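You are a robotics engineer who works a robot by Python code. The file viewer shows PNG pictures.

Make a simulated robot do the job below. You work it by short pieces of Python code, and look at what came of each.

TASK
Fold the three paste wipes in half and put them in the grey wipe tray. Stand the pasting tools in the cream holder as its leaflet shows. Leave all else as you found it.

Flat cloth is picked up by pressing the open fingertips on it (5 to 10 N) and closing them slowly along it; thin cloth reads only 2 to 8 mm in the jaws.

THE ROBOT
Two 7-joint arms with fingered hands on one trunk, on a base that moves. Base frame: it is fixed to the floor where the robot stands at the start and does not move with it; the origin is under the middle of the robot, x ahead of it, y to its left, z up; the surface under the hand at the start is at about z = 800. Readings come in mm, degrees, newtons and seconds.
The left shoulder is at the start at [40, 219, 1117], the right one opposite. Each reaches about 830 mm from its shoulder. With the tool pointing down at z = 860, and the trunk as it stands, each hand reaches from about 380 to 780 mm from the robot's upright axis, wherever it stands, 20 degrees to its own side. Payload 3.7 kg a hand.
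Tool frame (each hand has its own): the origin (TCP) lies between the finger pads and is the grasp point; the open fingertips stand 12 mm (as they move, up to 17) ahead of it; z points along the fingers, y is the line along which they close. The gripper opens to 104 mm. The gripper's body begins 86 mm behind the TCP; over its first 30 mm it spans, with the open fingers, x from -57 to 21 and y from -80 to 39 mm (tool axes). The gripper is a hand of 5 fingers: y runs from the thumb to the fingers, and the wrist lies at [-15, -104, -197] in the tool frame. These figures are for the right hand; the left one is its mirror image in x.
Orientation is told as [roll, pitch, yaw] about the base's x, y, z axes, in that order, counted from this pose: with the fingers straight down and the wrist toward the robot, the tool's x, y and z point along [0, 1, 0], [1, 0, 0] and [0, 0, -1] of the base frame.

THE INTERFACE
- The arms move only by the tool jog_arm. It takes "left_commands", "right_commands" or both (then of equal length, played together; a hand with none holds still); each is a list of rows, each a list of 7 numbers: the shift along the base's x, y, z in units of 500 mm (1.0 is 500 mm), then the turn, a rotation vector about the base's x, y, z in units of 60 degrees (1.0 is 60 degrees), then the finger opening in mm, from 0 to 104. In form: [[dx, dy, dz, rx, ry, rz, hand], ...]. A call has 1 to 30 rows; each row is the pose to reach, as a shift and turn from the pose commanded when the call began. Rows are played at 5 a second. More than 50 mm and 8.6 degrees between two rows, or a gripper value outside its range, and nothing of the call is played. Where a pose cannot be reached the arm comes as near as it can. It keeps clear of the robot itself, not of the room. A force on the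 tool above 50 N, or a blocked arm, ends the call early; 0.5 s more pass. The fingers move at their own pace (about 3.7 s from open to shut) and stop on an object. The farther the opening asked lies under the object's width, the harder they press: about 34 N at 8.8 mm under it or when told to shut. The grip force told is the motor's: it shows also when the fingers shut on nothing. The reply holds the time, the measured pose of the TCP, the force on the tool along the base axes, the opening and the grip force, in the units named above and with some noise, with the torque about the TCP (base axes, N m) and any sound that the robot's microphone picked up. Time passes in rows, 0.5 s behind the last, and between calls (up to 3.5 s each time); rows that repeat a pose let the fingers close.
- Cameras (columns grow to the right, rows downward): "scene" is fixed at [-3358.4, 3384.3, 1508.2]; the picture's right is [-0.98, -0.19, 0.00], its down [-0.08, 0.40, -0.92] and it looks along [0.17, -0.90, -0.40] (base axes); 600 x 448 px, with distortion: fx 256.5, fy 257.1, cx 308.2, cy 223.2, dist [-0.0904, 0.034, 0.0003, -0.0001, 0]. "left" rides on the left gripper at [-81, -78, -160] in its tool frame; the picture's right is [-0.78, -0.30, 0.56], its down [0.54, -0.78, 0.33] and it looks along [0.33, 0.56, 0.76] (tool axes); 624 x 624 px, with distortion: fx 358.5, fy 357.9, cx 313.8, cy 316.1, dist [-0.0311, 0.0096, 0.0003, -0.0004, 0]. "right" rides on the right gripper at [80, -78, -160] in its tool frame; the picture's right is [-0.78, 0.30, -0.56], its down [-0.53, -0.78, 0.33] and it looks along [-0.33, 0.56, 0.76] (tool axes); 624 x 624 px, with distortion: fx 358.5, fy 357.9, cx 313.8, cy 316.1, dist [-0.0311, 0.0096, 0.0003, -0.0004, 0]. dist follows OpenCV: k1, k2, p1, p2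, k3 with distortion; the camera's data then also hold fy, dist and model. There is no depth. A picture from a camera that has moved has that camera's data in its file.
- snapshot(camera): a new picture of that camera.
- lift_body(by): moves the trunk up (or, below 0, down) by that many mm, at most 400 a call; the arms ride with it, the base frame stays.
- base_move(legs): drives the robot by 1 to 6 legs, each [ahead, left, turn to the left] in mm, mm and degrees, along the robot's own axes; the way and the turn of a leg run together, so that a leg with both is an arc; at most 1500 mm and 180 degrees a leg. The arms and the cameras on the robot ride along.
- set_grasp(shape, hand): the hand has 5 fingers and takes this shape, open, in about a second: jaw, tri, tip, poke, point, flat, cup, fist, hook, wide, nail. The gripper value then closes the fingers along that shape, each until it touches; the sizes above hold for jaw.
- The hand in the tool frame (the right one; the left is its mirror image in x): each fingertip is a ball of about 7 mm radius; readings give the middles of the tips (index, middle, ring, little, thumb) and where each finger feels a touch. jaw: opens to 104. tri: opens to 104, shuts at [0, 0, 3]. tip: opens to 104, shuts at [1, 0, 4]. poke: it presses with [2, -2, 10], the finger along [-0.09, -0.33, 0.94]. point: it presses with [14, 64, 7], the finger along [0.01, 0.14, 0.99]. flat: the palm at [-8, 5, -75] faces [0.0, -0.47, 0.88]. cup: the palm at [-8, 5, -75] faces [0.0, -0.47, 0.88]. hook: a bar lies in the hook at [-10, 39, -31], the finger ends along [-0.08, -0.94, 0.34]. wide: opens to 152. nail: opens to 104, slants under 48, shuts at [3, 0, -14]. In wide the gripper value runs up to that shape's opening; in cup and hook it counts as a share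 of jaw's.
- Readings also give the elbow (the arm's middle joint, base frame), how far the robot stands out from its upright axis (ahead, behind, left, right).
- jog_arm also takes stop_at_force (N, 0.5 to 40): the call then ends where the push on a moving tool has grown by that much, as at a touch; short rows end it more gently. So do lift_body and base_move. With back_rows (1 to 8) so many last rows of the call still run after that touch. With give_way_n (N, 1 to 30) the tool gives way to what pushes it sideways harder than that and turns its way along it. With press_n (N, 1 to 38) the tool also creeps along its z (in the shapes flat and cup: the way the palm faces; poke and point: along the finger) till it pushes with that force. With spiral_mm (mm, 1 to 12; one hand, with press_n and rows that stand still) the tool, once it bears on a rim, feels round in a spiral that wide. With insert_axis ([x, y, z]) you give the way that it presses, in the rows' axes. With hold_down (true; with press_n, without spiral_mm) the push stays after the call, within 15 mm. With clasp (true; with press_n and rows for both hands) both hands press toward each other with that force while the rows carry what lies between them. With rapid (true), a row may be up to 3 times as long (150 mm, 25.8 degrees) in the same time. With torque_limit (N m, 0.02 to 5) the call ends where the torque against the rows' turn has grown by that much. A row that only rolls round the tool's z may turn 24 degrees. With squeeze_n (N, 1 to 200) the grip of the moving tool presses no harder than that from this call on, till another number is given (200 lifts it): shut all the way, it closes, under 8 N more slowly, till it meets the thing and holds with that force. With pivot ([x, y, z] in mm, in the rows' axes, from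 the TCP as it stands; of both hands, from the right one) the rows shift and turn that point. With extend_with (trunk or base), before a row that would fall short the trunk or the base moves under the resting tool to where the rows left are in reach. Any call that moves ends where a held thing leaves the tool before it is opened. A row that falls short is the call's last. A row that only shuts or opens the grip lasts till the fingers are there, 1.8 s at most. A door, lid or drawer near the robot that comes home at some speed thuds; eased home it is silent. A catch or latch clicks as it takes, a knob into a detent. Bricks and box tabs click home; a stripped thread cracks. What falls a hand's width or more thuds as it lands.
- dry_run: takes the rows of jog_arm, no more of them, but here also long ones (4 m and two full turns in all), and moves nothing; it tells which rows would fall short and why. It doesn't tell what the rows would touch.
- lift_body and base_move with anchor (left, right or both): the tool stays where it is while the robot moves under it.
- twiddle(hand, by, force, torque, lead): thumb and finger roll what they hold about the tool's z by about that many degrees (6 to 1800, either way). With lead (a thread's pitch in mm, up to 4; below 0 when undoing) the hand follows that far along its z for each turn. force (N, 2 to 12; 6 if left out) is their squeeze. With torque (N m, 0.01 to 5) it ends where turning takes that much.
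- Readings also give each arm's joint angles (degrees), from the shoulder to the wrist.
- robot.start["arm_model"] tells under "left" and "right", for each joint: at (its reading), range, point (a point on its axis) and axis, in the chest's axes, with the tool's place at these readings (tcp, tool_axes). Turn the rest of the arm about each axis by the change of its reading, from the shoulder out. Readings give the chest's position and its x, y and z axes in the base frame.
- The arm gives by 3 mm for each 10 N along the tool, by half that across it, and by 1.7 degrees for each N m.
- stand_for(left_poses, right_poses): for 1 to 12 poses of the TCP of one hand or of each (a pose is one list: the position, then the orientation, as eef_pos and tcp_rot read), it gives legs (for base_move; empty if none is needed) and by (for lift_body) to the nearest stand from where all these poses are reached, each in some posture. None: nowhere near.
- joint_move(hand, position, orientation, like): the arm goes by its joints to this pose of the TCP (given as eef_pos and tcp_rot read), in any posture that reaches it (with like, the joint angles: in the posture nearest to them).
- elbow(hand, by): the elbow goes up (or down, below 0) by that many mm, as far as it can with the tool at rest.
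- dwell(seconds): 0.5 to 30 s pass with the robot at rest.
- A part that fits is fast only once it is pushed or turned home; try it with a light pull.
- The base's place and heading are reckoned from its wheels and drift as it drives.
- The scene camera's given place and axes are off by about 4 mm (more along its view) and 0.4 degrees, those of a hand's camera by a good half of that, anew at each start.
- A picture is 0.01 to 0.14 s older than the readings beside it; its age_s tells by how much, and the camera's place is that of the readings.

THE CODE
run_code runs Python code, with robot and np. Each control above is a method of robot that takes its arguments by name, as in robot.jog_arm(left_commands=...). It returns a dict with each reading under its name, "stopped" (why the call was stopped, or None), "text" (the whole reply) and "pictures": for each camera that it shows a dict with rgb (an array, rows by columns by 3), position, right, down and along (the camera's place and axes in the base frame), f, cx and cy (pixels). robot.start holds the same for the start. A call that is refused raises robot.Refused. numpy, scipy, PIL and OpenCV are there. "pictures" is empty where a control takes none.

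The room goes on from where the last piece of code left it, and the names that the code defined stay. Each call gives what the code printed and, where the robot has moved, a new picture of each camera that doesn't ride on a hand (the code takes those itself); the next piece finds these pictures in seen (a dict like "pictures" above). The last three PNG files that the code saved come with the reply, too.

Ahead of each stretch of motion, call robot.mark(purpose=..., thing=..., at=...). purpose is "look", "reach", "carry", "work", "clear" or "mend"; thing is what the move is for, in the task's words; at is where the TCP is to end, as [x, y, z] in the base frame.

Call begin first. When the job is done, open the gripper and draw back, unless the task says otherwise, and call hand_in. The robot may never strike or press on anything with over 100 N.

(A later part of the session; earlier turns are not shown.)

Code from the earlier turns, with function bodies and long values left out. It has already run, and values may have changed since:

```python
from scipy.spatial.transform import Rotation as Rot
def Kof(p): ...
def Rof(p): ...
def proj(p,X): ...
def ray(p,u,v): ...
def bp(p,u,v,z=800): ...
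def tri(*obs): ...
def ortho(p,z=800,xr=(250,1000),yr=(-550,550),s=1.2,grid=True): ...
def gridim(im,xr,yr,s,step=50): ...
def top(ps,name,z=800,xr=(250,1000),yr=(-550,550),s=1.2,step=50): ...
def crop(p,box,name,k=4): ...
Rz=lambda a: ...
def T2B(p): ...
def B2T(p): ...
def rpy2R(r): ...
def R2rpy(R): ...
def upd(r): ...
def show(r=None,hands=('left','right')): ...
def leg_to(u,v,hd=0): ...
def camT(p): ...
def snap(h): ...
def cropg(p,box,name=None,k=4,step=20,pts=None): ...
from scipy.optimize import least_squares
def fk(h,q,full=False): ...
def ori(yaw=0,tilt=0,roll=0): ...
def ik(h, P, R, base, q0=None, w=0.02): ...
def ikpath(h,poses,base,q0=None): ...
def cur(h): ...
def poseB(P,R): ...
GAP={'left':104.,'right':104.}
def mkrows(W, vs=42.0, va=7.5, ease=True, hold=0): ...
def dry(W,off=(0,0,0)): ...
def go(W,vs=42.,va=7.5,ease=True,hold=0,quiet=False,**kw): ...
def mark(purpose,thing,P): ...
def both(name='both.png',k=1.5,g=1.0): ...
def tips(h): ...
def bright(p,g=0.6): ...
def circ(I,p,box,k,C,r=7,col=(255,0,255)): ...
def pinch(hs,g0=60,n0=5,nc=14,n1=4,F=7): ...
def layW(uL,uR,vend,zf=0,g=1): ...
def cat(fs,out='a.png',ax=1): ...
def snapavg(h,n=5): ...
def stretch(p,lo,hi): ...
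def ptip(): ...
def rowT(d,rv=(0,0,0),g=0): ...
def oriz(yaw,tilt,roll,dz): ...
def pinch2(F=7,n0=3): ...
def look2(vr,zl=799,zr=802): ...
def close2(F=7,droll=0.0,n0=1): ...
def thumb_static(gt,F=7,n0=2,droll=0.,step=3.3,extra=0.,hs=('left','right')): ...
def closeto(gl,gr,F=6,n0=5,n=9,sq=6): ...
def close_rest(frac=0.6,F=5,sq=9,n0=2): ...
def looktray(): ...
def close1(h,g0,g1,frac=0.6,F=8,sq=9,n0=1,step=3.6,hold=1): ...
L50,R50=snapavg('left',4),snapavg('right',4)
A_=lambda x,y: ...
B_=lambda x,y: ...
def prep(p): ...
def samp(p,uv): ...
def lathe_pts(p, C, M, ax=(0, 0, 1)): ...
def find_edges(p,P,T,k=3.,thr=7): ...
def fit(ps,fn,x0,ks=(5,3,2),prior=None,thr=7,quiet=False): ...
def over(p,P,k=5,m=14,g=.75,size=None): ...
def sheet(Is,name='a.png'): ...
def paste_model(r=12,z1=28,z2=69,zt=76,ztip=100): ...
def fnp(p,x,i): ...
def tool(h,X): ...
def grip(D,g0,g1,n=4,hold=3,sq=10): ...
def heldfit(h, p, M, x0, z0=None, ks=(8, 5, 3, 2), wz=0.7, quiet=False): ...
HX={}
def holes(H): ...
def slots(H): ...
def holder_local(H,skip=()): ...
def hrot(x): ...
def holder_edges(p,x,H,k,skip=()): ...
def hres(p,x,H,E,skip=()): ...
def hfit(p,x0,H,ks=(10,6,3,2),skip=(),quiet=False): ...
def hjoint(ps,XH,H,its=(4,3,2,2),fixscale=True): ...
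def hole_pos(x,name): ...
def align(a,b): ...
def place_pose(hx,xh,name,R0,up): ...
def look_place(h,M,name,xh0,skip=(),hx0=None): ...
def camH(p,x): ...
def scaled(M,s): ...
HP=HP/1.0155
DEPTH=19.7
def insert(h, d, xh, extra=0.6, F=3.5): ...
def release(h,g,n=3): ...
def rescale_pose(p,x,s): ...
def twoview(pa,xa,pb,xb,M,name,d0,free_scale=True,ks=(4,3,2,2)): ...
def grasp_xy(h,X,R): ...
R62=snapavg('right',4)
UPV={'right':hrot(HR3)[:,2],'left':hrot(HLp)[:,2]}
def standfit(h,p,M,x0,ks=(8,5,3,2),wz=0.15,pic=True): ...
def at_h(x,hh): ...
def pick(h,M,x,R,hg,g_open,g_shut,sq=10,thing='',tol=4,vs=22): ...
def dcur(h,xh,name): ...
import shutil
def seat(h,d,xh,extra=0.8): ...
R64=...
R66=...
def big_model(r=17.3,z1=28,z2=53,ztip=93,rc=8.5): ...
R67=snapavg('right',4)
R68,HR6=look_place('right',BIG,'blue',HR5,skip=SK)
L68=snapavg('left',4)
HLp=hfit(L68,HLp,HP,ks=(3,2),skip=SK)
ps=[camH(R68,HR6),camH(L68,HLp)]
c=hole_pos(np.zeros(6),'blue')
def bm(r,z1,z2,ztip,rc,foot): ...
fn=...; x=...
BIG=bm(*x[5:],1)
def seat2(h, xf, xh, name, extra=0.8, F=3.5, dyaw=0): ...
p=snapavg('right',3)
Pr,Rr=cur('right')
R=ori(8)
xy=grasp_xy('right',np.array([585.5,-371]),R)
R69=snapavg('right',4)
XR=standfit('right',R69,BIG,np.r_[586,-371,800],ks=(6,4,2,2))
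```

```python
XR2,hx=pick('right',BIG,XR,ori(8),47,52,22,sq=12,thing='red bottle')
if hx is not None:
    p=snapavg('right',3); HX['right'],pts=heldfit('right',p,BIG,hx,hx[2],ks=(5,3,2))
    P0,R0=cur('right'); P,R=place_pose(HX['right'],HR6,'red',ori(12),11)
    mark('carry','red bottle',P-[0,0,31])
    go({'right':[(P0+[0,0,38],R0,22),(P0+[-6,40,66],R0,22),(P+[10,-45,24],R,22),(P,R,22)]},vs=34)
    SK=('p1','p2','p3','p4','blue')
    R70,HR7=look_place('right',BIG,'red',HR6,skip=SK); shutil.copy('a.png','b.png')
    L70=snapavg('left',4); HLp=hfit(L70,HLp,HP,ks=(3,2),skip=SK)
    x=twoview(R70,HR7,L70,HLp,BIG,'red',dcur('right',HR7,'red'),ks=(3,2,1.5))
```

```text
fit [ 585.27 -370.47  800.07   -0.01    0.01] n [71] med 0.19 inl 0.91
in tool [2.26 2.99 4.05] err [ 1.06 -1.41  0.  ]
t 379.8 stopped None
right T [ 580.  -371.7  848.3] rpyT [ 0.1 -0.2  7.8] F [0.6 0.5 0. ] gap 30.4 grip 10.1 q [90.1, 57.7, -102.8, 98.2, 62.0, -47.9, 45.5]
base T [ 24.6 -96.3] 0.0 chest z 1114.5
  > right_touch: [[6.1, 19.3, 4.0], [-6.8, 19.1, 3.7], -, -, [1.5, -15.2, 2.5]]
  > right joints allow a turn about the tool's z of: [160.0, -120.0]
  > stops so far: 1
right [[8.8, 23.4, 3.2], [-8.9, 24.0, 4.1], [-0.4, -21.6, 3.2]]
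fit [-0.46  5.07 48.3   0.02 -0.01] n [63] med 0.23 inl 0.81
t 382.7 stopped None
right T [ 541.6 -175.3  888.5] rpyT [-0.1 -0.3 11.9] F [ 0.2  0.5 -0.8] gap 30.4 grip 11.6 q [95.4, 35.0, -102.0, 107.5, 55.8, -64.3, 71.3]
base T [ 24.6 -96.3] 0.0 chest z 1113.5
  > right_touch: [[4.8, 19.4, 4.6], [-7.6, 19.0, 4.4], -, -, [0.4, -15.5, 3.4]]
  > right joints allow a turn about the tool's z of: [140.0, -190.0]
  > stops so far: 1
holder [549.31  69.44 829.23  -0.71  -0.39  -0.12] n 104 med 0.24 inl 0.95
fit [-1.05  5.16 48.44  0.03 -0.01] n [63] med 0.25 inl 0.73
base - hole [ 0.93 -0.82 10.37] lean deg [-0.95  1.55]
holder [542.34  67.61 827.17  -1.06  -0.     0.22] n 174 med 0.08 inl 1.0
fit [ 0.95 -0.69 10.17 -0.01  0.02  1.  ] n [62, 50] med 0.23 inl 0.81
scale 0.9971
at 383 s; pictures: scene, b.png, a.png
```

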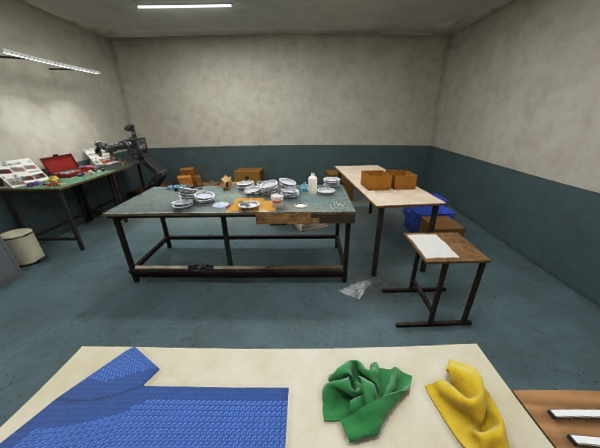

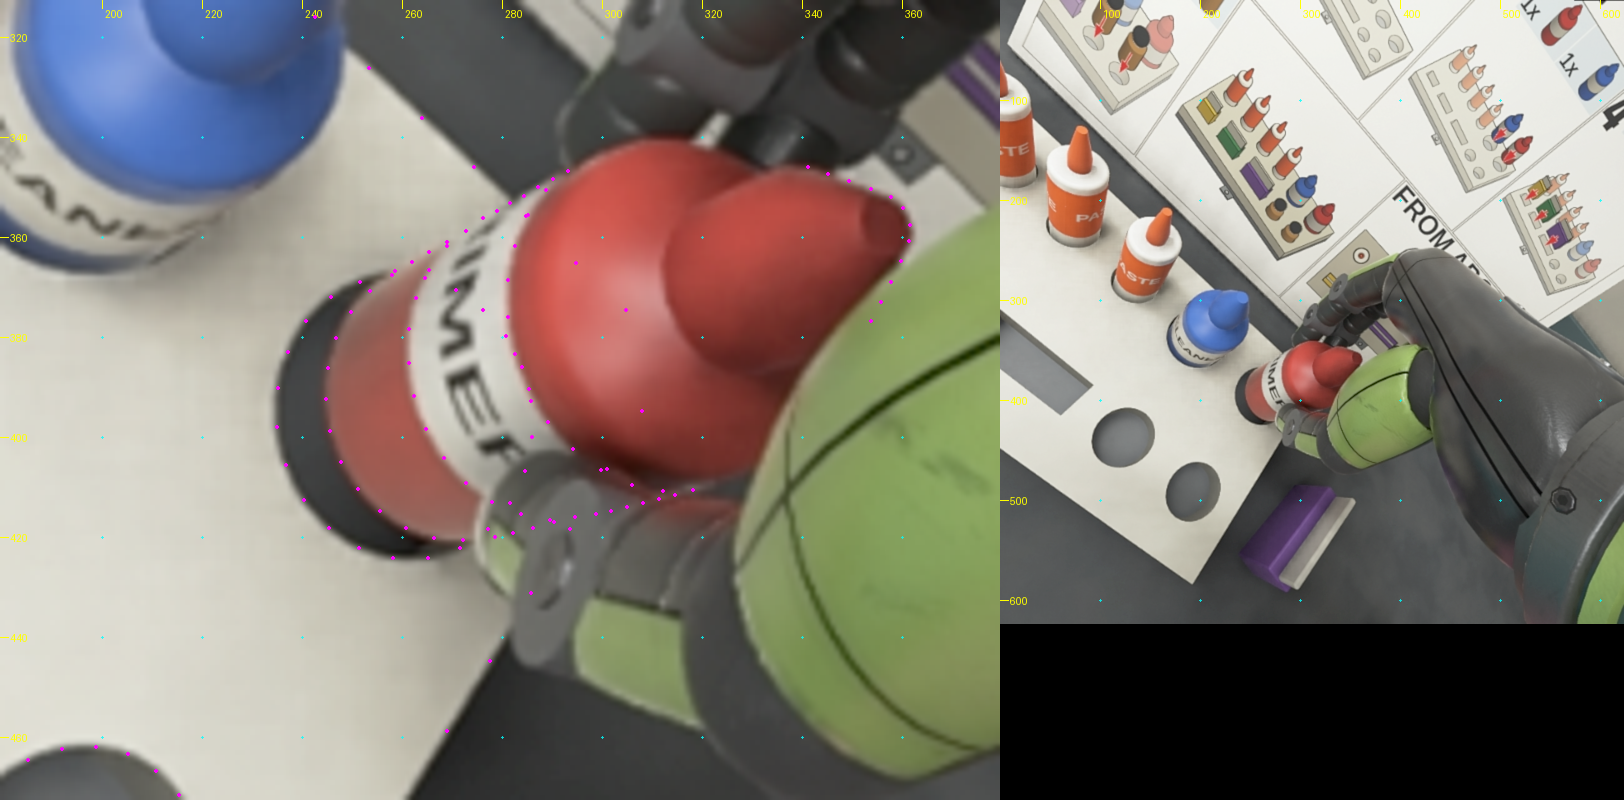

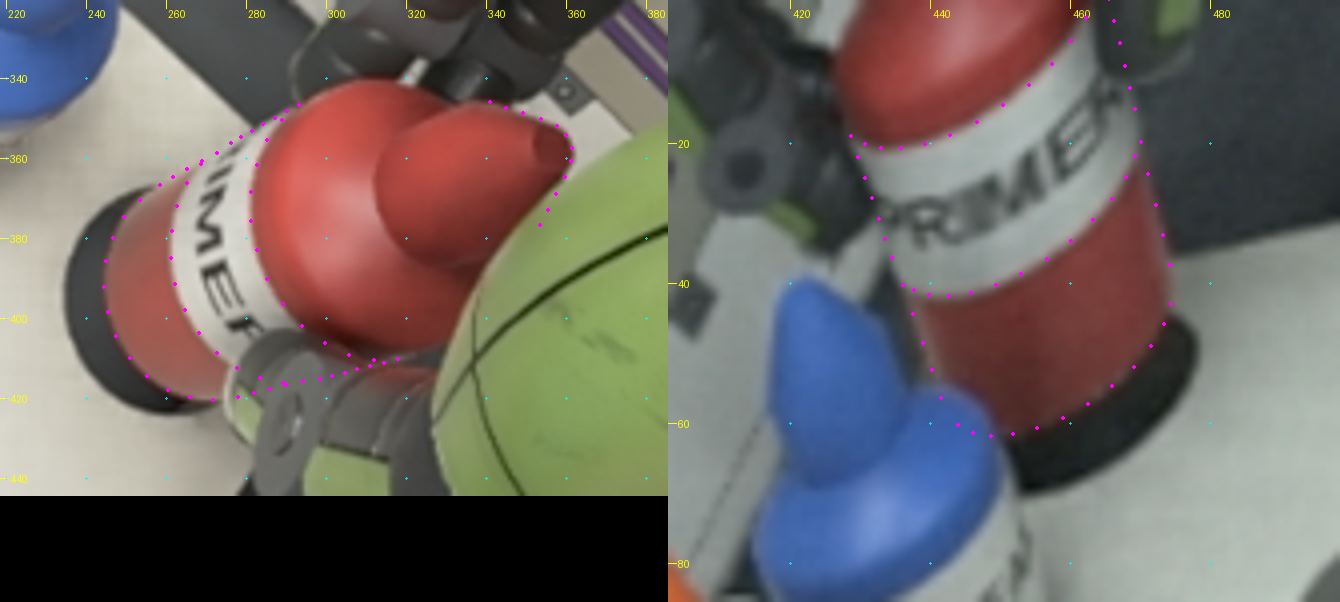

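```python
ok=seat2('right',x,HR7,'red')
def spr_model(L,W=17,Hh=45,bl=None,bw=4,bh=18):
    # own axes: x across the thickness, y along the length, z up
    bl=L-3 if bl is None else bl
    return [(np.array([-W/2,-L/2,0]),np.array([W/2,L/2,Hh])),(np.array([-bw/2,-bl/2,Hh]),np.array([bw/2,bl/2,Hh+bh]))]
def box_all(B):
    P=[];T=[];N=[]
    for bi,(lo,hi) in enumerate(B):
        for a in range(3):
            b,c=(a+1)%3,(a+2)%3; n=(((4,8,7),(1,8,3))[bi])[a]
            for sb in(0,1):
                for sc in(0,1):
                    for t in (np.arange(n)+1)/(n+1):
                        q=np.zeros(3); q[a]=lo[a]+t*(hi[a]-lo[a]); q[b]=(lo,hi)[sb][b]; q[c]=(lo,hi)[sc][c]
                        P.append(q); T.append(np.eye(3)[a])
    return np.array(P),np.array(T)
def box_vis(B,P,cam):
    vis=np.ones(len(P),bool); D=cam-P; D/=np.linalg.norm(D,axis=1,keepdims=True)
    for lo,hi in B:
        t0=(lo+.05-P)/D; t1=(hi-.05-P)/D; tn=np.minimum(t0,t1).max(1); tf=np.maximum(t0,t1).min(1)
        vis&=~((tf>tn)&(tf>0))
    return vis
def srot(yaw,sx,sy): return align(np.array([0,0,1.]),np.array([sx,sy,1]))@Rz(yaw)
def fit2(ps,fn,x0,ks=(5,3,2),prior=None,thr=6,quiet=False):
    # fn(p,x,i) -> (boxes, centre, rotation)
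    x=np.array(x0,float)
    def pts(p,y,i,m=None):
        B,C,Rm=fn(p,y,i); P,T=box_all(B)
        if m is None: return box_vis(B,P,Rm.T@(p['position']-C))
        return P[m]@Rm.T+C,T[m]@Rm.T
    for k in ks:
        Ms=[pts(p,x,i) for i,p in enumerate(ps)]; E=[find_edges(p,*pts(p,x,i,Ms[i]),k,thr) for i,p in enumerate(ps)]
        def res(y):
            o=[((proj(p,pts(p,y,i,Ms[i])[0])-E[i][0])*E[i][1]).sum(1)[E[i][2]] for i,p in enumerate(ps)]
            return np.concatenate(o+([np.atleast_1d(prior(y))] if prior is not None else []))
        s=least_squares(res,x,loss='cauchy',f_scale=max(.5,k/5)); x=s.x
    if not quiet: print('fit',x.round(3),'n',[int(e[2].sum()) for e in E],'med',np.median(abs(s.fun)).round(2),'inl',(abs(s.fun)<.7).mean().round(2))
    return x,[pts(p,x,i,Ms[i])[0] for i,p in enumerate(ps)]
V=[(R62,[495,-245,802,76],UPV['right']),(R64,[495,-245,802,76],UPV['right']),(R70,[495,-245,802,76],UPV['right']),(L50,[488,-245.5,799,76.6],(0,0))]
xs=[]
for p,x0,u in V:
    xx,_=fit2([p],lambda p,x,i:(spr_model(57),np.r_[x[:2],x0[2]],srot(x[2],u[0],u[1])),np.r_[x0[:2],x0[3]],ks=(8,5,3,2)); xs.append(xx)
fn=lambda p,x,i:(spr_model(*x[:6]),np.r_[x[6+3*i:8+3*i],V[i][1][2]],srot(x[8+3*i],V[i][2][0],V[i][2][1]))
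xp,PT=fit2([v[0] for v in V],fn,np.r_[57,17,45,54,4,18,np.ravel(xs)],ks=(3,2,2))
sheet([over(v[0],q,size=520,m=8) for v,q in zip(V,PT)],'a.png')
```

```text
t 385.3 stopped None
right T [ 542.  -175.9  858.5] rpyT [ 1.3  0.2 12. ] F [0.4 0.4 1.2] gap 30.4 grip 12.2 q [91.4, 35.3, -102.6, 106.2, 52.7, -61.4, 72.1]
base T [ 24.6 -96.3] 0.0 chest z 1113.5
  > right_touch: [[7.1, 18.8, 3.5], [-7.1, 18.9, 3.8], -, -, [1.6, -15.1, 3.3]]
  > right joints allow a turn about the tool's z of: [140.0, -190.0]
  > stops so far: 1
depth 19.8
fit [ 495.27 -243.8    76.22] n [73] med 0.47 inl 0.66
fit [ 493.45 -248.01   77.21] n [77] med 0.43 inl 0.64
fit [ 493.65 -242.46   77.28] n [58] med 0.51 inl 0.6
fit [ 488.42 -245.64   76.61] n [82] med 0.23 inl 0.84
fit [  56.63   17.64   42.45   55.12    3.65   17.65  495.07 -244.23   76.66  494.17 -247.14   76.57  493.94 -243.     76.59  489.78 -245.38   76.76] n [74, 75, 73, 84] med 0.25 inl 0.89
at 385 s; pictures: scene, a.png
```

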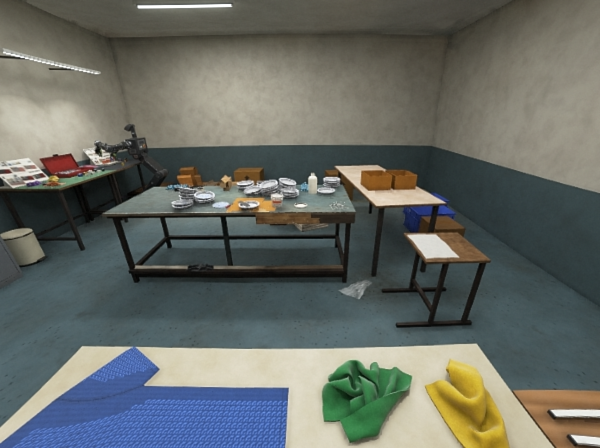

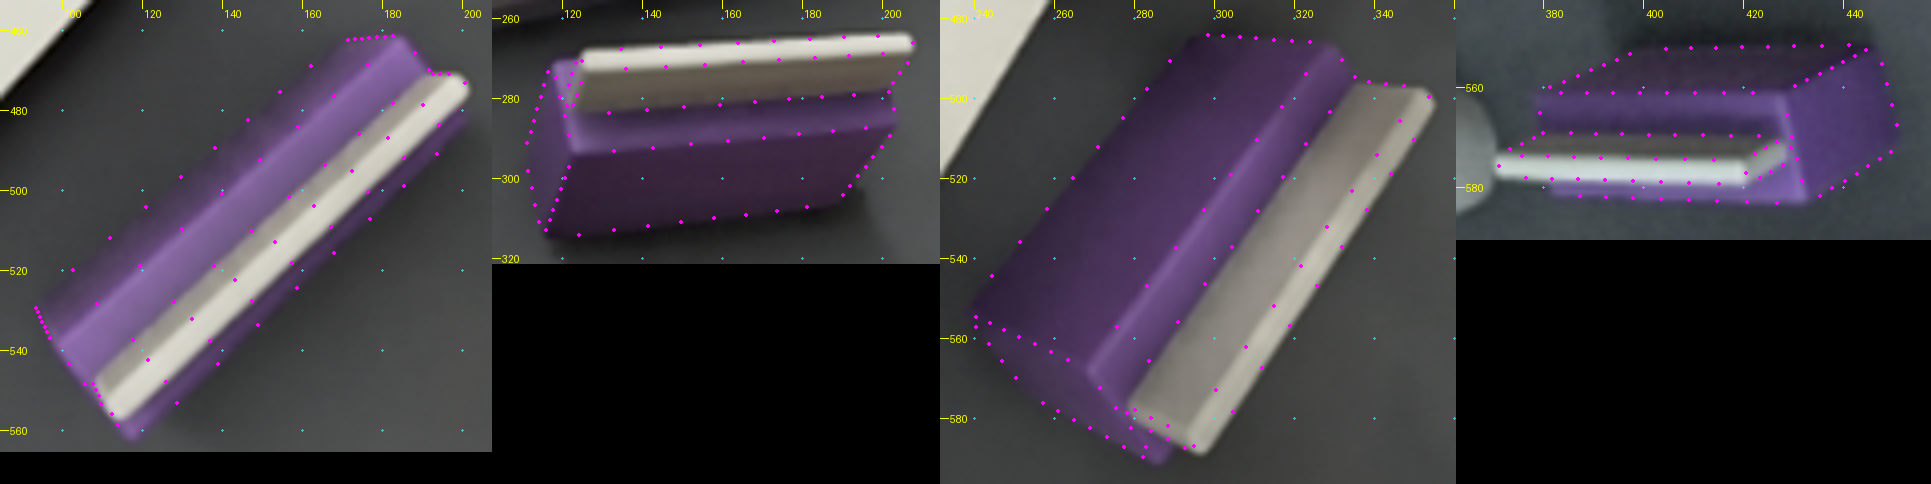

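```python
SP={'purple':spr_model(56.7,17.6,42.5,55.1,3.7,17.7)}
GS={'right':np.array([1.2,3.0]),'left':np.array([1.0,1.8])}
Pr,Rr=cur('right'); mark('clear','red bottle',Pr+[0,-10,68]); release('right',49)
R=ori(76.6); xy=np.array([494,-245])-(R@np.r_[GS['right'],0])[:2]
mark('reach','purple spreader',np.r_[xy,840])
go({'right':[(Pr+[0,0,36],Rr,50),(Pr+[-4,-12,68],ori(20),48),((xy[0]+10,xy[1]+8,930),ori(62),36),(np.r_[xy,898],R,34)]},vs=32)
def sfit(h,p,B,x0,ks=(6,4,2,2),wz=.15,pic=True):
    x,PT=fit2([p],lambda p,x,i:(B,x[:3],srot(x[3],x[4],x[5])),np.r_[x0[:4],UPV[h][:2]],ks=ks,prior=lambda y:np.r_[wz*(y[2]-x0[2]),(y[4:6]-UPV[h][:2])*60])
    if pic: sheet([over(p,PT[0],size=700,m=30),cropg(bright(p,.75),(0,0,624,624),None,k=1,step=100)],'a.png')
    return x
R71=snapavg('right',4); XP=sfit('right',R71,SP['purple'],[494,-245,802,76.6])
```

```text
t 389.9 stopped None
right T [ 494.5 -247.9  898.1] rpyT [ 0.8 -0.4 76. ] F [ 0.1  0.4 -0.5] gap 33.9 grip 0.1 q [88.6, 52.6, -91.9, 99.2, 110.4, -55.6, -36.3]
base T [ 24.6 -96.3] 0.0 chest z 1115.8
  > right joints allow a turn about the tool's z of: [210.0, -150.0]
  > stops so far: 1
fit [ 491.96 -245.45  802.29   76.34   -0.01    0.  ] n [79] med 0.21 inl 0.9
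at 390 s; pictures: scene, a.png
```

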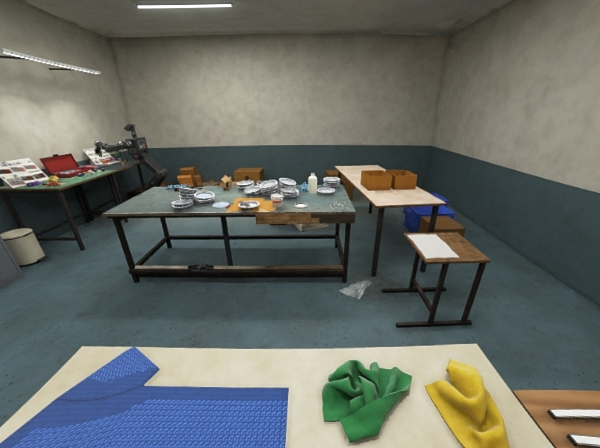

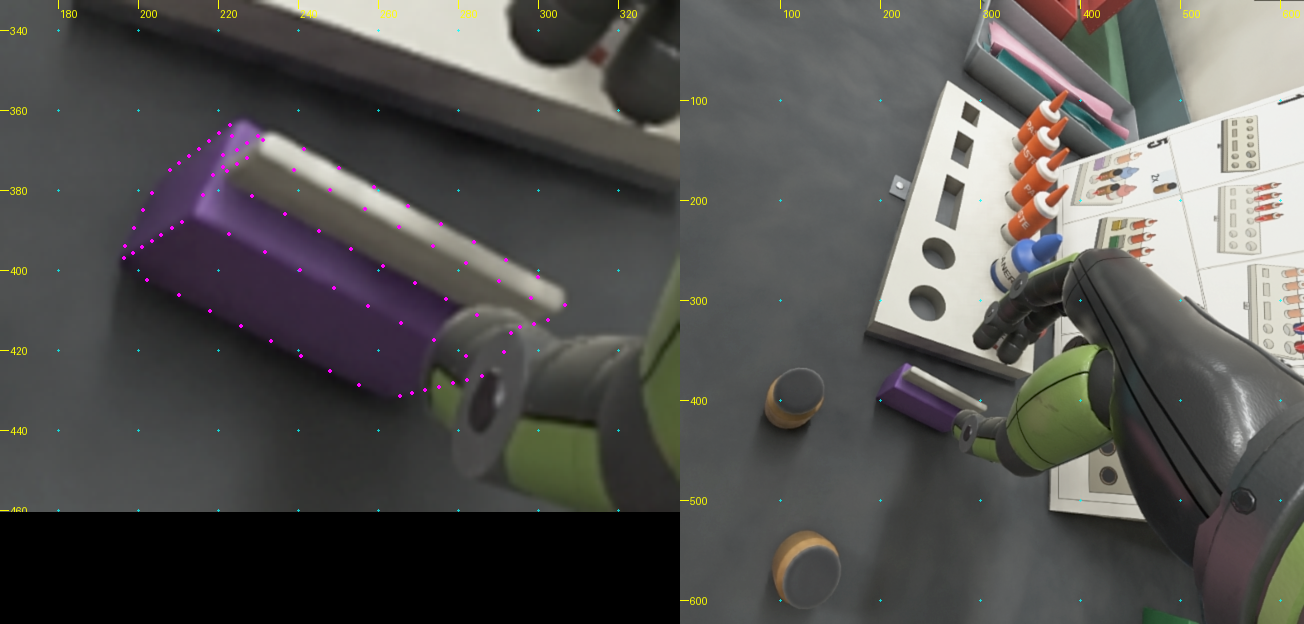

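```python
def spick(h,B,x,hg=38,g_open=33,g_shut=6,sq=10,thing='',tol=4):
    R=ori(x[3]); c=x[:3]+(hg-3)*np.array([x[4],x[5],1]); xy=c[:2]-(R@np.r_[GS[h],0])[:2]; P=np.r_[xy,x[2]+hg]; P0,_=cur(h)
    mark('reach',thing,P)
    go({h:[(np.r_[xy,(P[2]+P0[2])/2+6],R,g_open),(P,R,g_open)]},vs=20,quiet=True)
    p=snapavg(h,3); x=sfit(h,p,B,x,ks=(4,3,2)); t=tool(h,x[:3]+(hg-3)*np.array([x[4],x[5],1])); e=np.r_[t[:2]-GS[h],0]; print('in tool',t,'err',e)
    if np.linalg.norm(e)>tol or abs(t[2]-3)>3.5: print('NOT CLOSED'); return x,None
    grip({h:cur(h)[1]@e},g_open,g_shut,n=6,hold=2,sq=sq)
    return x,np.r_[tool(h,x[:3]),0,0,0]
FL=np.array([[0,1,0],[1,0,0],[0,0,-1.]])   # own axes -> tool axes
def sheld(h,p,B,hx0,ks=(5,3,2),wz=1.):
    P,R=cur(h)
    x,PT=fit2([p],lambda p,x,i:(B,P+R@x[:3],R@FL@Rot.from_rotvec(np.radians(x[3:6])).as_matrix()),hx0,ks=ks,prior=lambda y:np.r_[wz*(y[2]-hx0[2]),.1*(y[3:6]-hx0[3:6])])
    return x,PT[0]
XP2,hx=spick('right',SP['purple'],XP,thing='purple spreader')
if hx is not None:
    p=snapavg('right',3); HX['right'],pts=sheld('right',p,SP['purple'],hx); over(p,pts,size=800,m=40).save('b.png')
```

```text
fit [ 492.94 -244.46  796.67   77.     -0.01    0.02] n [73] med 0.33 inl 0.76
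in tool [1.01 4.85 8.02] err [-0.19  1.85  0.  ]
NOT CLOSED
at 391 s; pictures: scene, a.png
```

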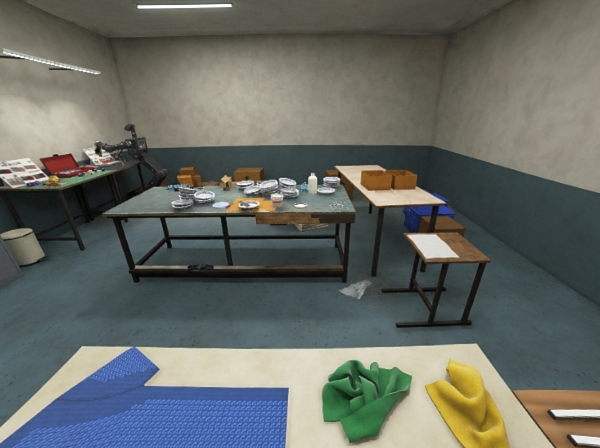

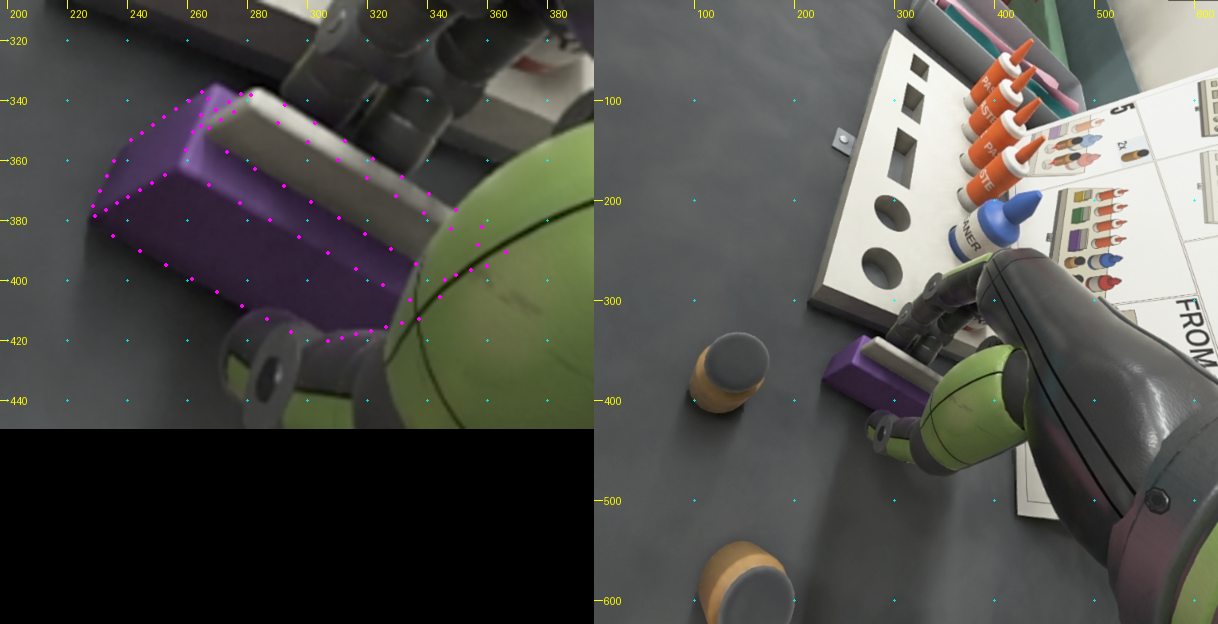

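```python
R72=snapavg('right',4); SK=('p1','p2','p3','p4','blue','red')
xh=hfit(R72,HR7,HP,ks=(8,5,3,2),skip=SK); xh71=hfit(R71,HR7,HP,ks=(8,5,3,2),skip=SK)
def table_z(xh,X): n=hrot(xh)[:,2]; return xh[2]-27.7-(n[0]*(X[0]-xh[0])+n[1]*(X[1]-xh[1]))/n[2]
print(table_z(xh71,XP),table_z(xh,XP))
x=sfit('right',R72,SP['purple'],np.r_[XP[:2],table_z(xh,XP),XP[3]],ks=(4,3,2),wz=3); print(tool('right',x[:3]+[0,0,35]))
```

```text
holder [548.68  68.66 825.85  -0.82  -1.01  -0.37] n 159 med 0.13 inl 0.99
holder [549.78  68.86 826.2   -0.96  -0.84  -0.32] n 165 med 0.09 inl 0.99
799.4130739634489 799.1892067313383
fit [ 492.09 -245.2   799.18   76.67   -0.01    0.01] n [73] med 0.27 inl 0.76
[1.16 3.43 5.52]
at 391 s; pictures: a.png
```

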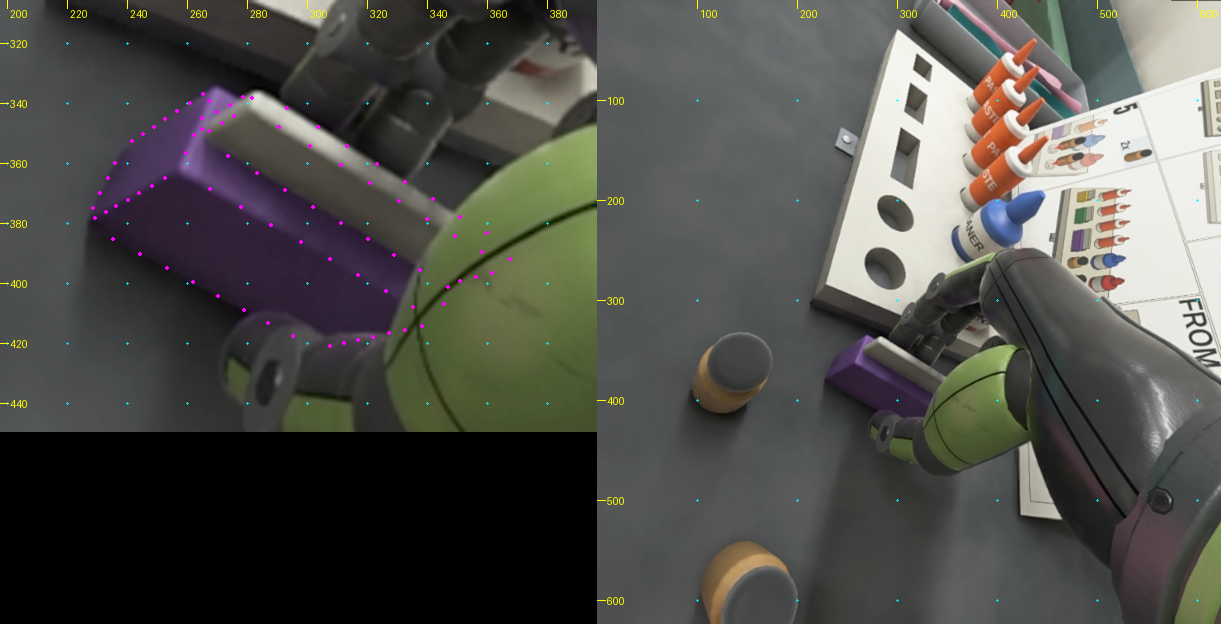

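```python
grip({'right':(0,0.4,-2.5)},33,6,n=6,hold=2,sq=10)
p=snapavg('right',3); hx=np.r_[tool('right',x[:3]),0,0,0]; HX['right'],pts=sheld('right',p,SP['purple'],hx,wz=3); over(p,pts,size=800,m=40).save('b.png')
def splace_pose(hx,xh,name,up):
    Ro=FL@Rot.from_rotvec(np.radians(hx[3:6])).as_matrix(); R=hrot(xh)@Ro.T
    return hole_pos(xh,name)+up*hrot(xh)[:,2]-R@hx[:3],R
P,R=splace_pose(HX['right'],HR6,'purple',10); print(P,R2rpy(R))
```

```text
t 393.7 stopped None
right T [ 492.4 -248.4  837.6] rpyT [-0.2 -0.  76.5] F [ 0.4  0.4 -0.3] gap 15.6 grip 9.9 q [84.0, 51.8, -96.3, 98.5, 107.4, -48.5, -39.7]
base T [ 24.6 -96.3] 0.0 chest z 1114.5
  > right_touch: [[7.3, 9.8, 4.9], [-8.9, 9.7, 2.7], -, -, [-0.1, -8.3, 2.2]]
  > right joints allow a turn about the tool's z of: [180.0, -150.0]
  > stops so far: 1
right [[8.0, 14.8, 4.7], [-9.1, 15.6, 3.6], [-0.4, -14.1, 3.2]]
fit [ 0.6   2.29 38.43 -0.97 -0.6   0.59] n [68] med 0.27 inl 0.78
[476.94 -65.29 876.99] [ 0.74 -0.07 -1.36]
at 394 s; pictures: scene, b.png
```

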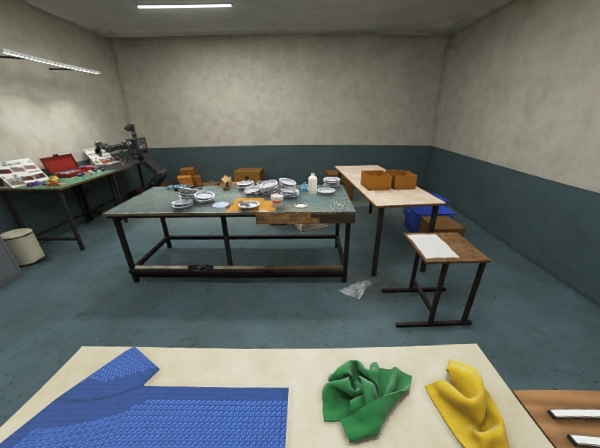

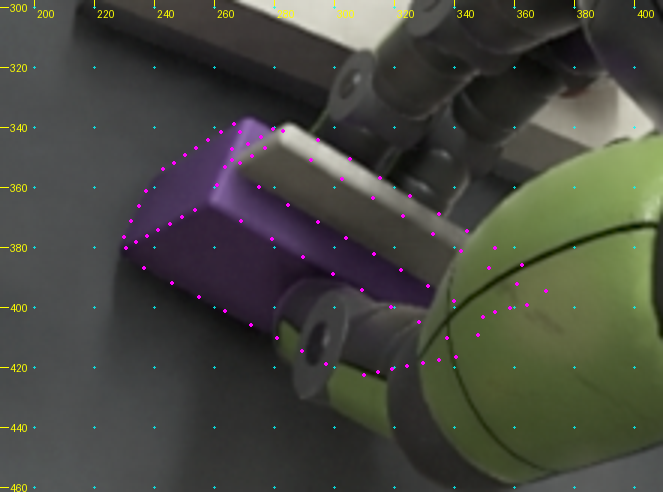

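```python
P0,R0=cur('right'); mark('carry','purple spreader',P-[0,0,30])
go({'right':[(P0+[0,0,42],ori(74),6),((478,-205,908),ori(52),6),((473,-105,902),ori(10),6),(P,R,6)]},vs=30)
def slook(h,other,B,name,xh0,xo0,skip,free=False):
    p=snapavg(h,4); xh=hfit(p,xh0,HP,ks=(6,3,2),skip=skip); q=snapavg(other,4); xo=hfit(q,xo0,HP,ks=(5,3,2),skip=skip)
    P,R=cur(h); hx=HX[h]; Rm=hrot(xh); c=hole_pos(np.zeros(6),name)
    d=Rm.T@(P+R@hx[:3]-hole_pos(xh,name)); rv=np.degrees(Rot.from_matrix(Rm.T@R@FL@Rot.from_rotvec(np.radians(hx[3:6])).as_matrix()).as_rotvec()); print('predicted',d,rv)
    ps=[camH(p,xh),camH(q,xo)]
    def fn(p,x,i): return [(lo*x[6],hi*x[6]) for lo,hi in B],c+x[:3],Rot.from_rotvec(np.radians(x[3:6])).as_matrix()
    x,PT=fit2(ps,fn,np.r_[d,rv,1],ks=(4,3,2,1.5),prior=lambda y:(y[6]-1)*100)
    sheet([over(a,b,size=800,m=22) for a,b in zip(ps,PT)],'a.png')
    return x,xh,xo,(p,q)
xf,HR8,HLp,pq=slook('right','left',SP['purple'],'purple',HR6,HLp,SK)
```

```text
t 396.9 stopped None
right T [477.1 -65.6 876.2] rpyT [-0.2  0.1 -0.9] F [ 0.4  0.3 -0.8] gap 15.6 grip 9.9 q [91.0, 13.7, -98.5, 108.0, 51.5, -86.8, 99.1]
base T [ 24.6 -96.3] 0.0 chest z 1114.0
  > right_touch: [[8.3, 10.1, 4.5], [-8.1, 10.0, 2.5], -, -, [0.2, -8.4, 1.5]]
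  > right joints allow a turn about the tool's z of: [100.0, -230.0]
  > stops so far: 1
holder [548.64  72.41 831.81  -0.91  -0.9    0.12] n 117 med 0.15 inl 0.96
holder [542.28  67.57 827.36  -1.04   0.05   0.24] n 134 med 0.09 inl 1.0
predicted [ 1.09 -2.83  7.32] [-1.3   0.4   0.61]
fit [ 1.78 -2.42  6.24 -1.97  0.46  1.26  1.01] n [58, 70] med 0.28 inl 0.73
at 397 s; pictures: scene, a.png
```

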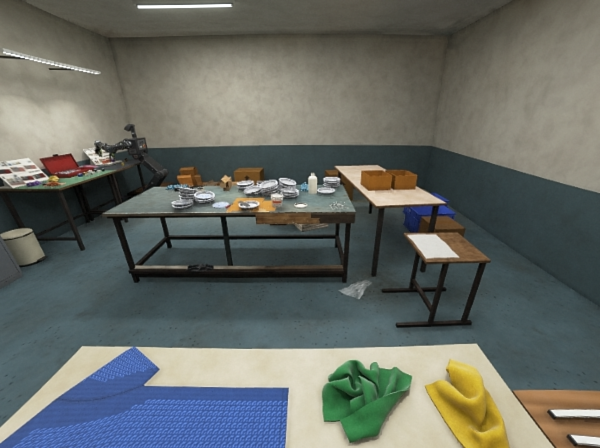

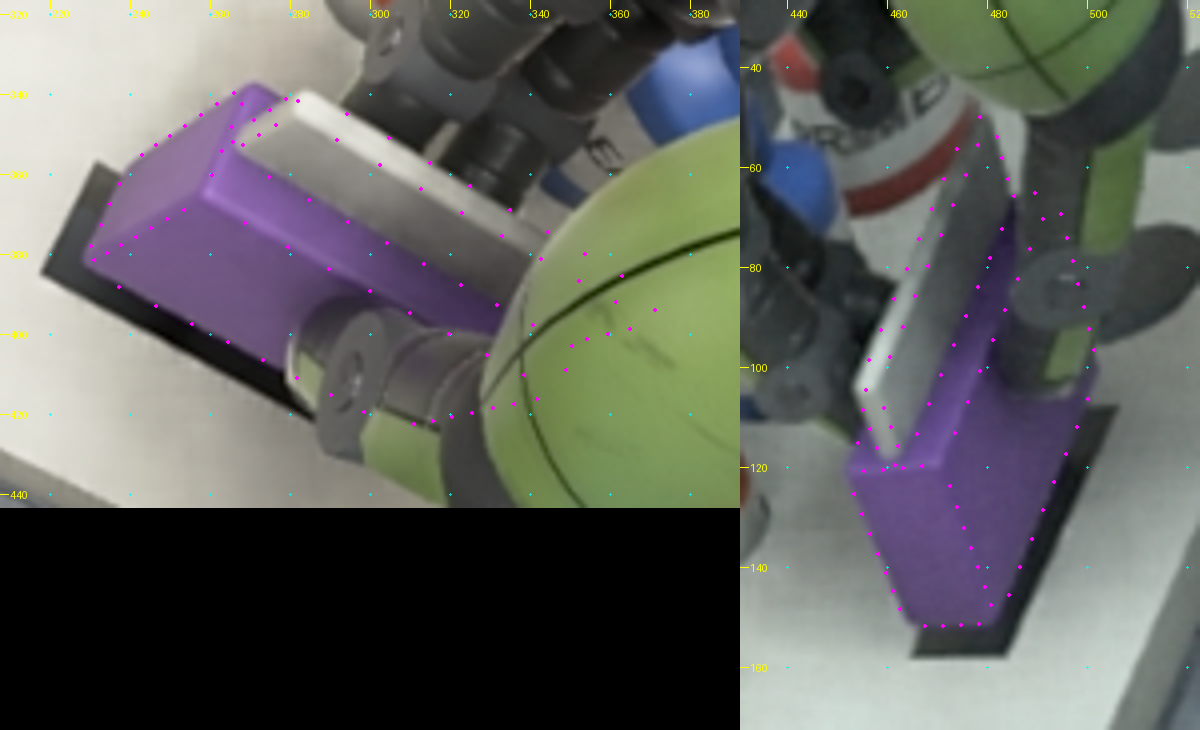

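```python
ps=[camH(pq[0],HR8),camH(pq[1],HLp)]; c=hole_pos(np.zeros(6),'purple')
fn=lambda p,x,i:(spr_model(*x[6:12]),c+x[:3],Rot.from_rotvec(np.radians(x[3:6])).as_matrix())
d0=np.array([57,17.4,42.8,55.3,3.7,17.8])
xg,PT=fit2(ps,fn,np.r_[xf[:6],d0],ks=(2.5,2,1.5,1.5),prior=lambda y:(y[6:12]-d0)*np.array([1.5,.5,.5,1.5,.5,.5]),thr=5)
sheet([over(a,b,size=950,m=10) for a,b in zip(ps,PT)],'a.png')
```

```text
fit [ 1.32 -1.99  6.61 -2.35  0.3   0.51 56.9  17.16 44.92 54.22  3.86 16.12] n [64, 74] med 0.24 inl 0.78
at 397 s; pictures: a.png
```

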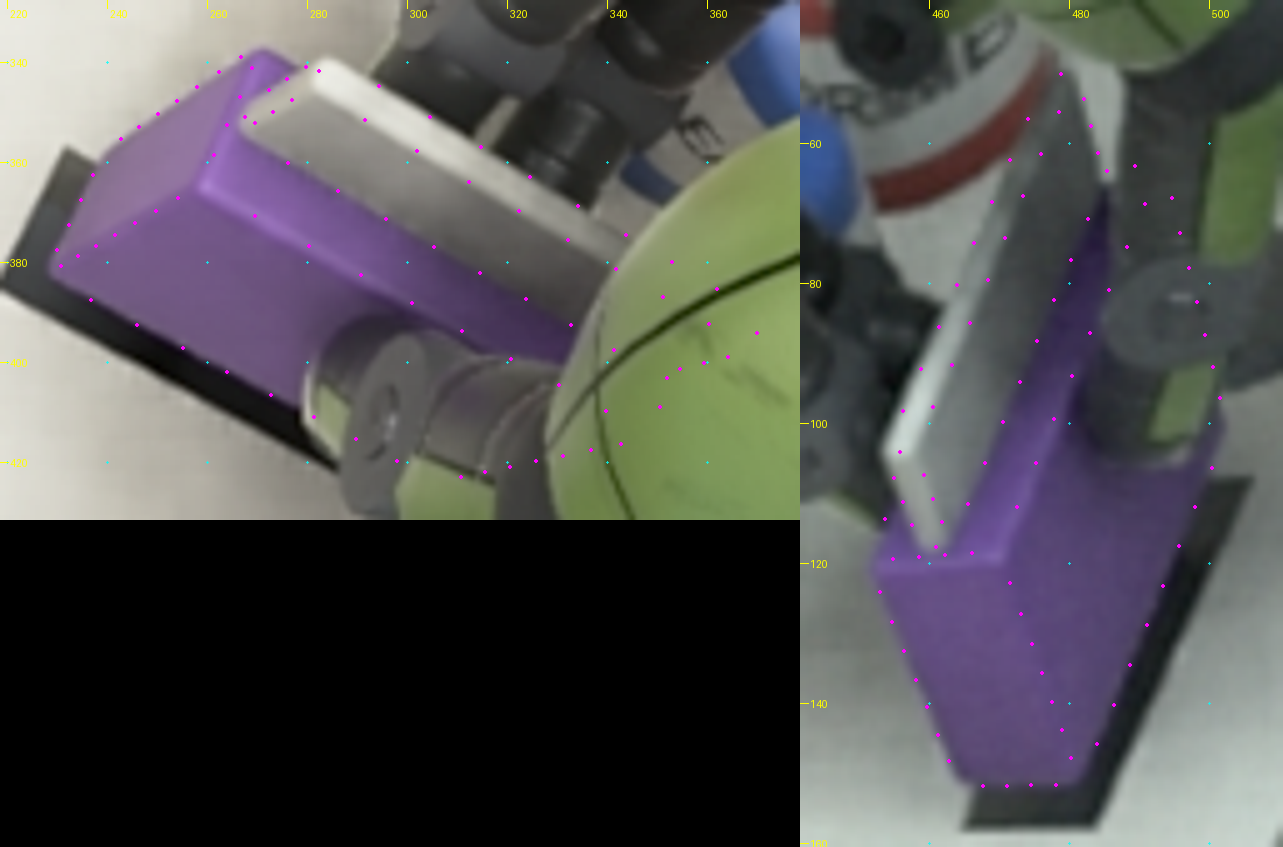

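```python
ok=seat2('right',(1.4,-2.3,6.6,0.007,0.032),HR8,'purple',dyaw=-0.7)
sheet([cropg(bright(snapavg('right',3),.75),(180,300,380,460),None,k=4),cropg(bright(snapavg('left',3),.75),(400,30,560,190),None,k=4)],'a.png')
V=[(R66,[743,-397,801,-14.7],UPV['right']),(R67,[743,-397,801,-14.7],UPV['right'])]
Is=[]
for p,x0,u in V:
    xx,PT=fit2([p],lambda p,x,i:(spr_model(x[3],17.3,43,x[3]-2,3.7,17.7),np.r_[x[:2],x0[2]],srot(x[2],u[0],u[1])),np.r_[x0[:2],x0[3],43],ks=(8,5,3,2)); Is.append(over(p,PT[0],size=600))
sheet(Is,'b.png')
```

```text
t 399.5 stopped None
right T [476.1 -64.2 849.8] rpyT [ 1.6 -0.2 -1.3] F [-0.1  0.1  1.6] gap 16.0 grip 10.3 q [87.7, 14.0, -100.8, 107.9, 46.9, -84.3, 101.9]
base T [ 24.6 -96.3] 0.0 chest z 1115.9
  > right_touch: [[8.0, 10.3, 4.1], [-8.9, 9.3, 3.3], -, -, [-0.7, -7.7, 1.5]]
  > right joints allow a turn about the tool's z of: [100.0, -70.0]
  > stops so far: 1
depth 19.8
fit [ 740.47 -398.54  -13.21   43.47] n [83] med 0.39 inl 0.66
fit [ 739.22 -396.47  -12.46   43.61] n [83] med 0.43 inl 0.6
at 400 s; pictures: scene, a.png, b.png
```

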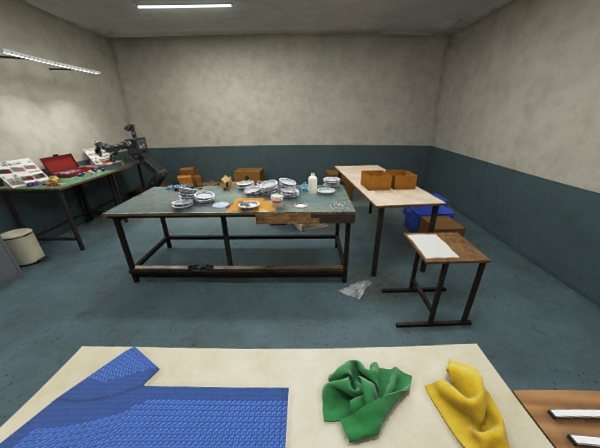

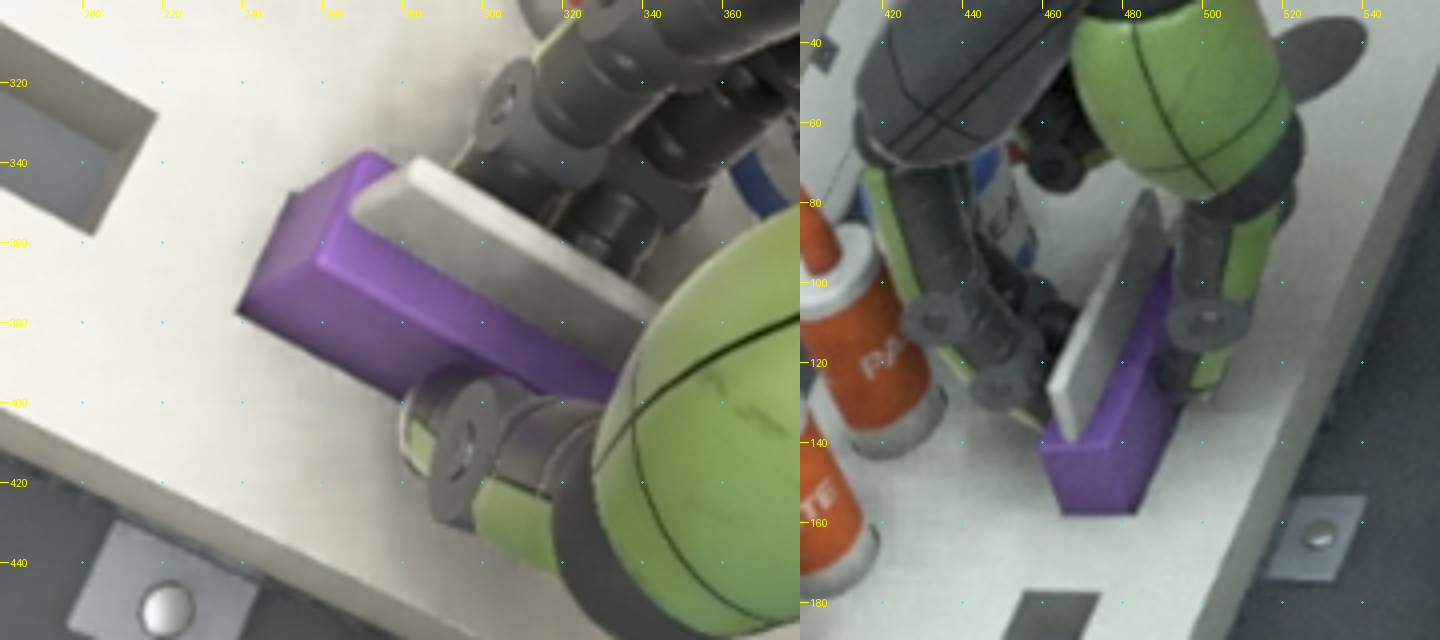

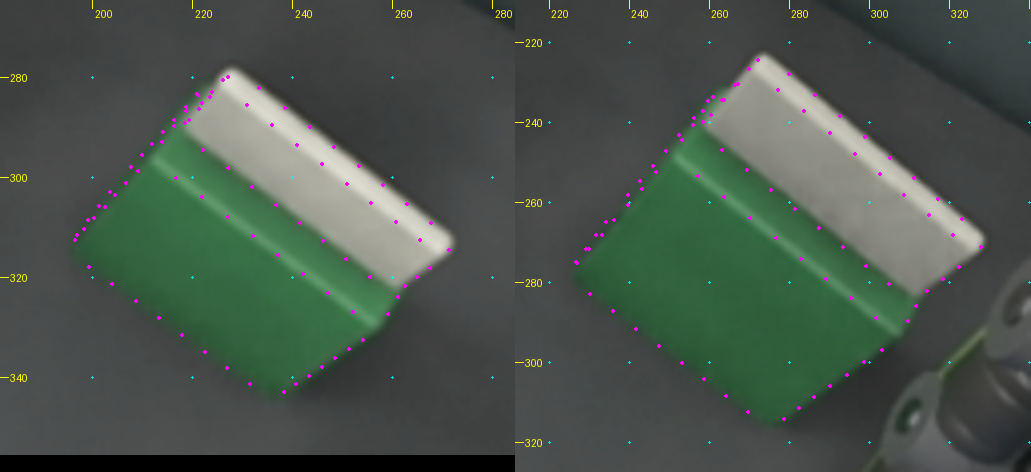

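```python
sheet([cropg(bright(p,.8),(0,0,624,624),None,k=1,step=50) for p in(R62,R64,R69)],'a.png')
br=tri((R62,299,404),(R64,302,308),(R69,192,321)); print('bottom right',br)
def on_v(p,u,v,vv): d=ray(p,u,v); return p['position']+d*(vv-p['position'][1])/d[1]
print(on_v(R64,621,124,br[0][1]-2),on_v(R69,470,0,br[0][1]-2))
dry({'right':[((477,-66,900),ori(-1),28),((600,-330,950),ori(-8),34),((737,-398,900),ori(-13.5),34),((737,-398,838),ori(-13.5),34)]})
```

```text
bottom right (array([ 626.75, -305.26,  803.99]), [0.9, 1.0, 1.4])
[ 739.22 -307.26 1070.88] [-285.97 -307.26 1207.12]
every row is in reach
right fingertips at the last pose, as now bent (base frame): [[811.0, -249.0, 833.0], [812.0, -267.0, 834.0], [791.0, -282.0, 903.0], [789.0, -294.0, 907.0], [783.0, -256.0, 834.0]]
at 400 s; pictures: scene, a.png
```

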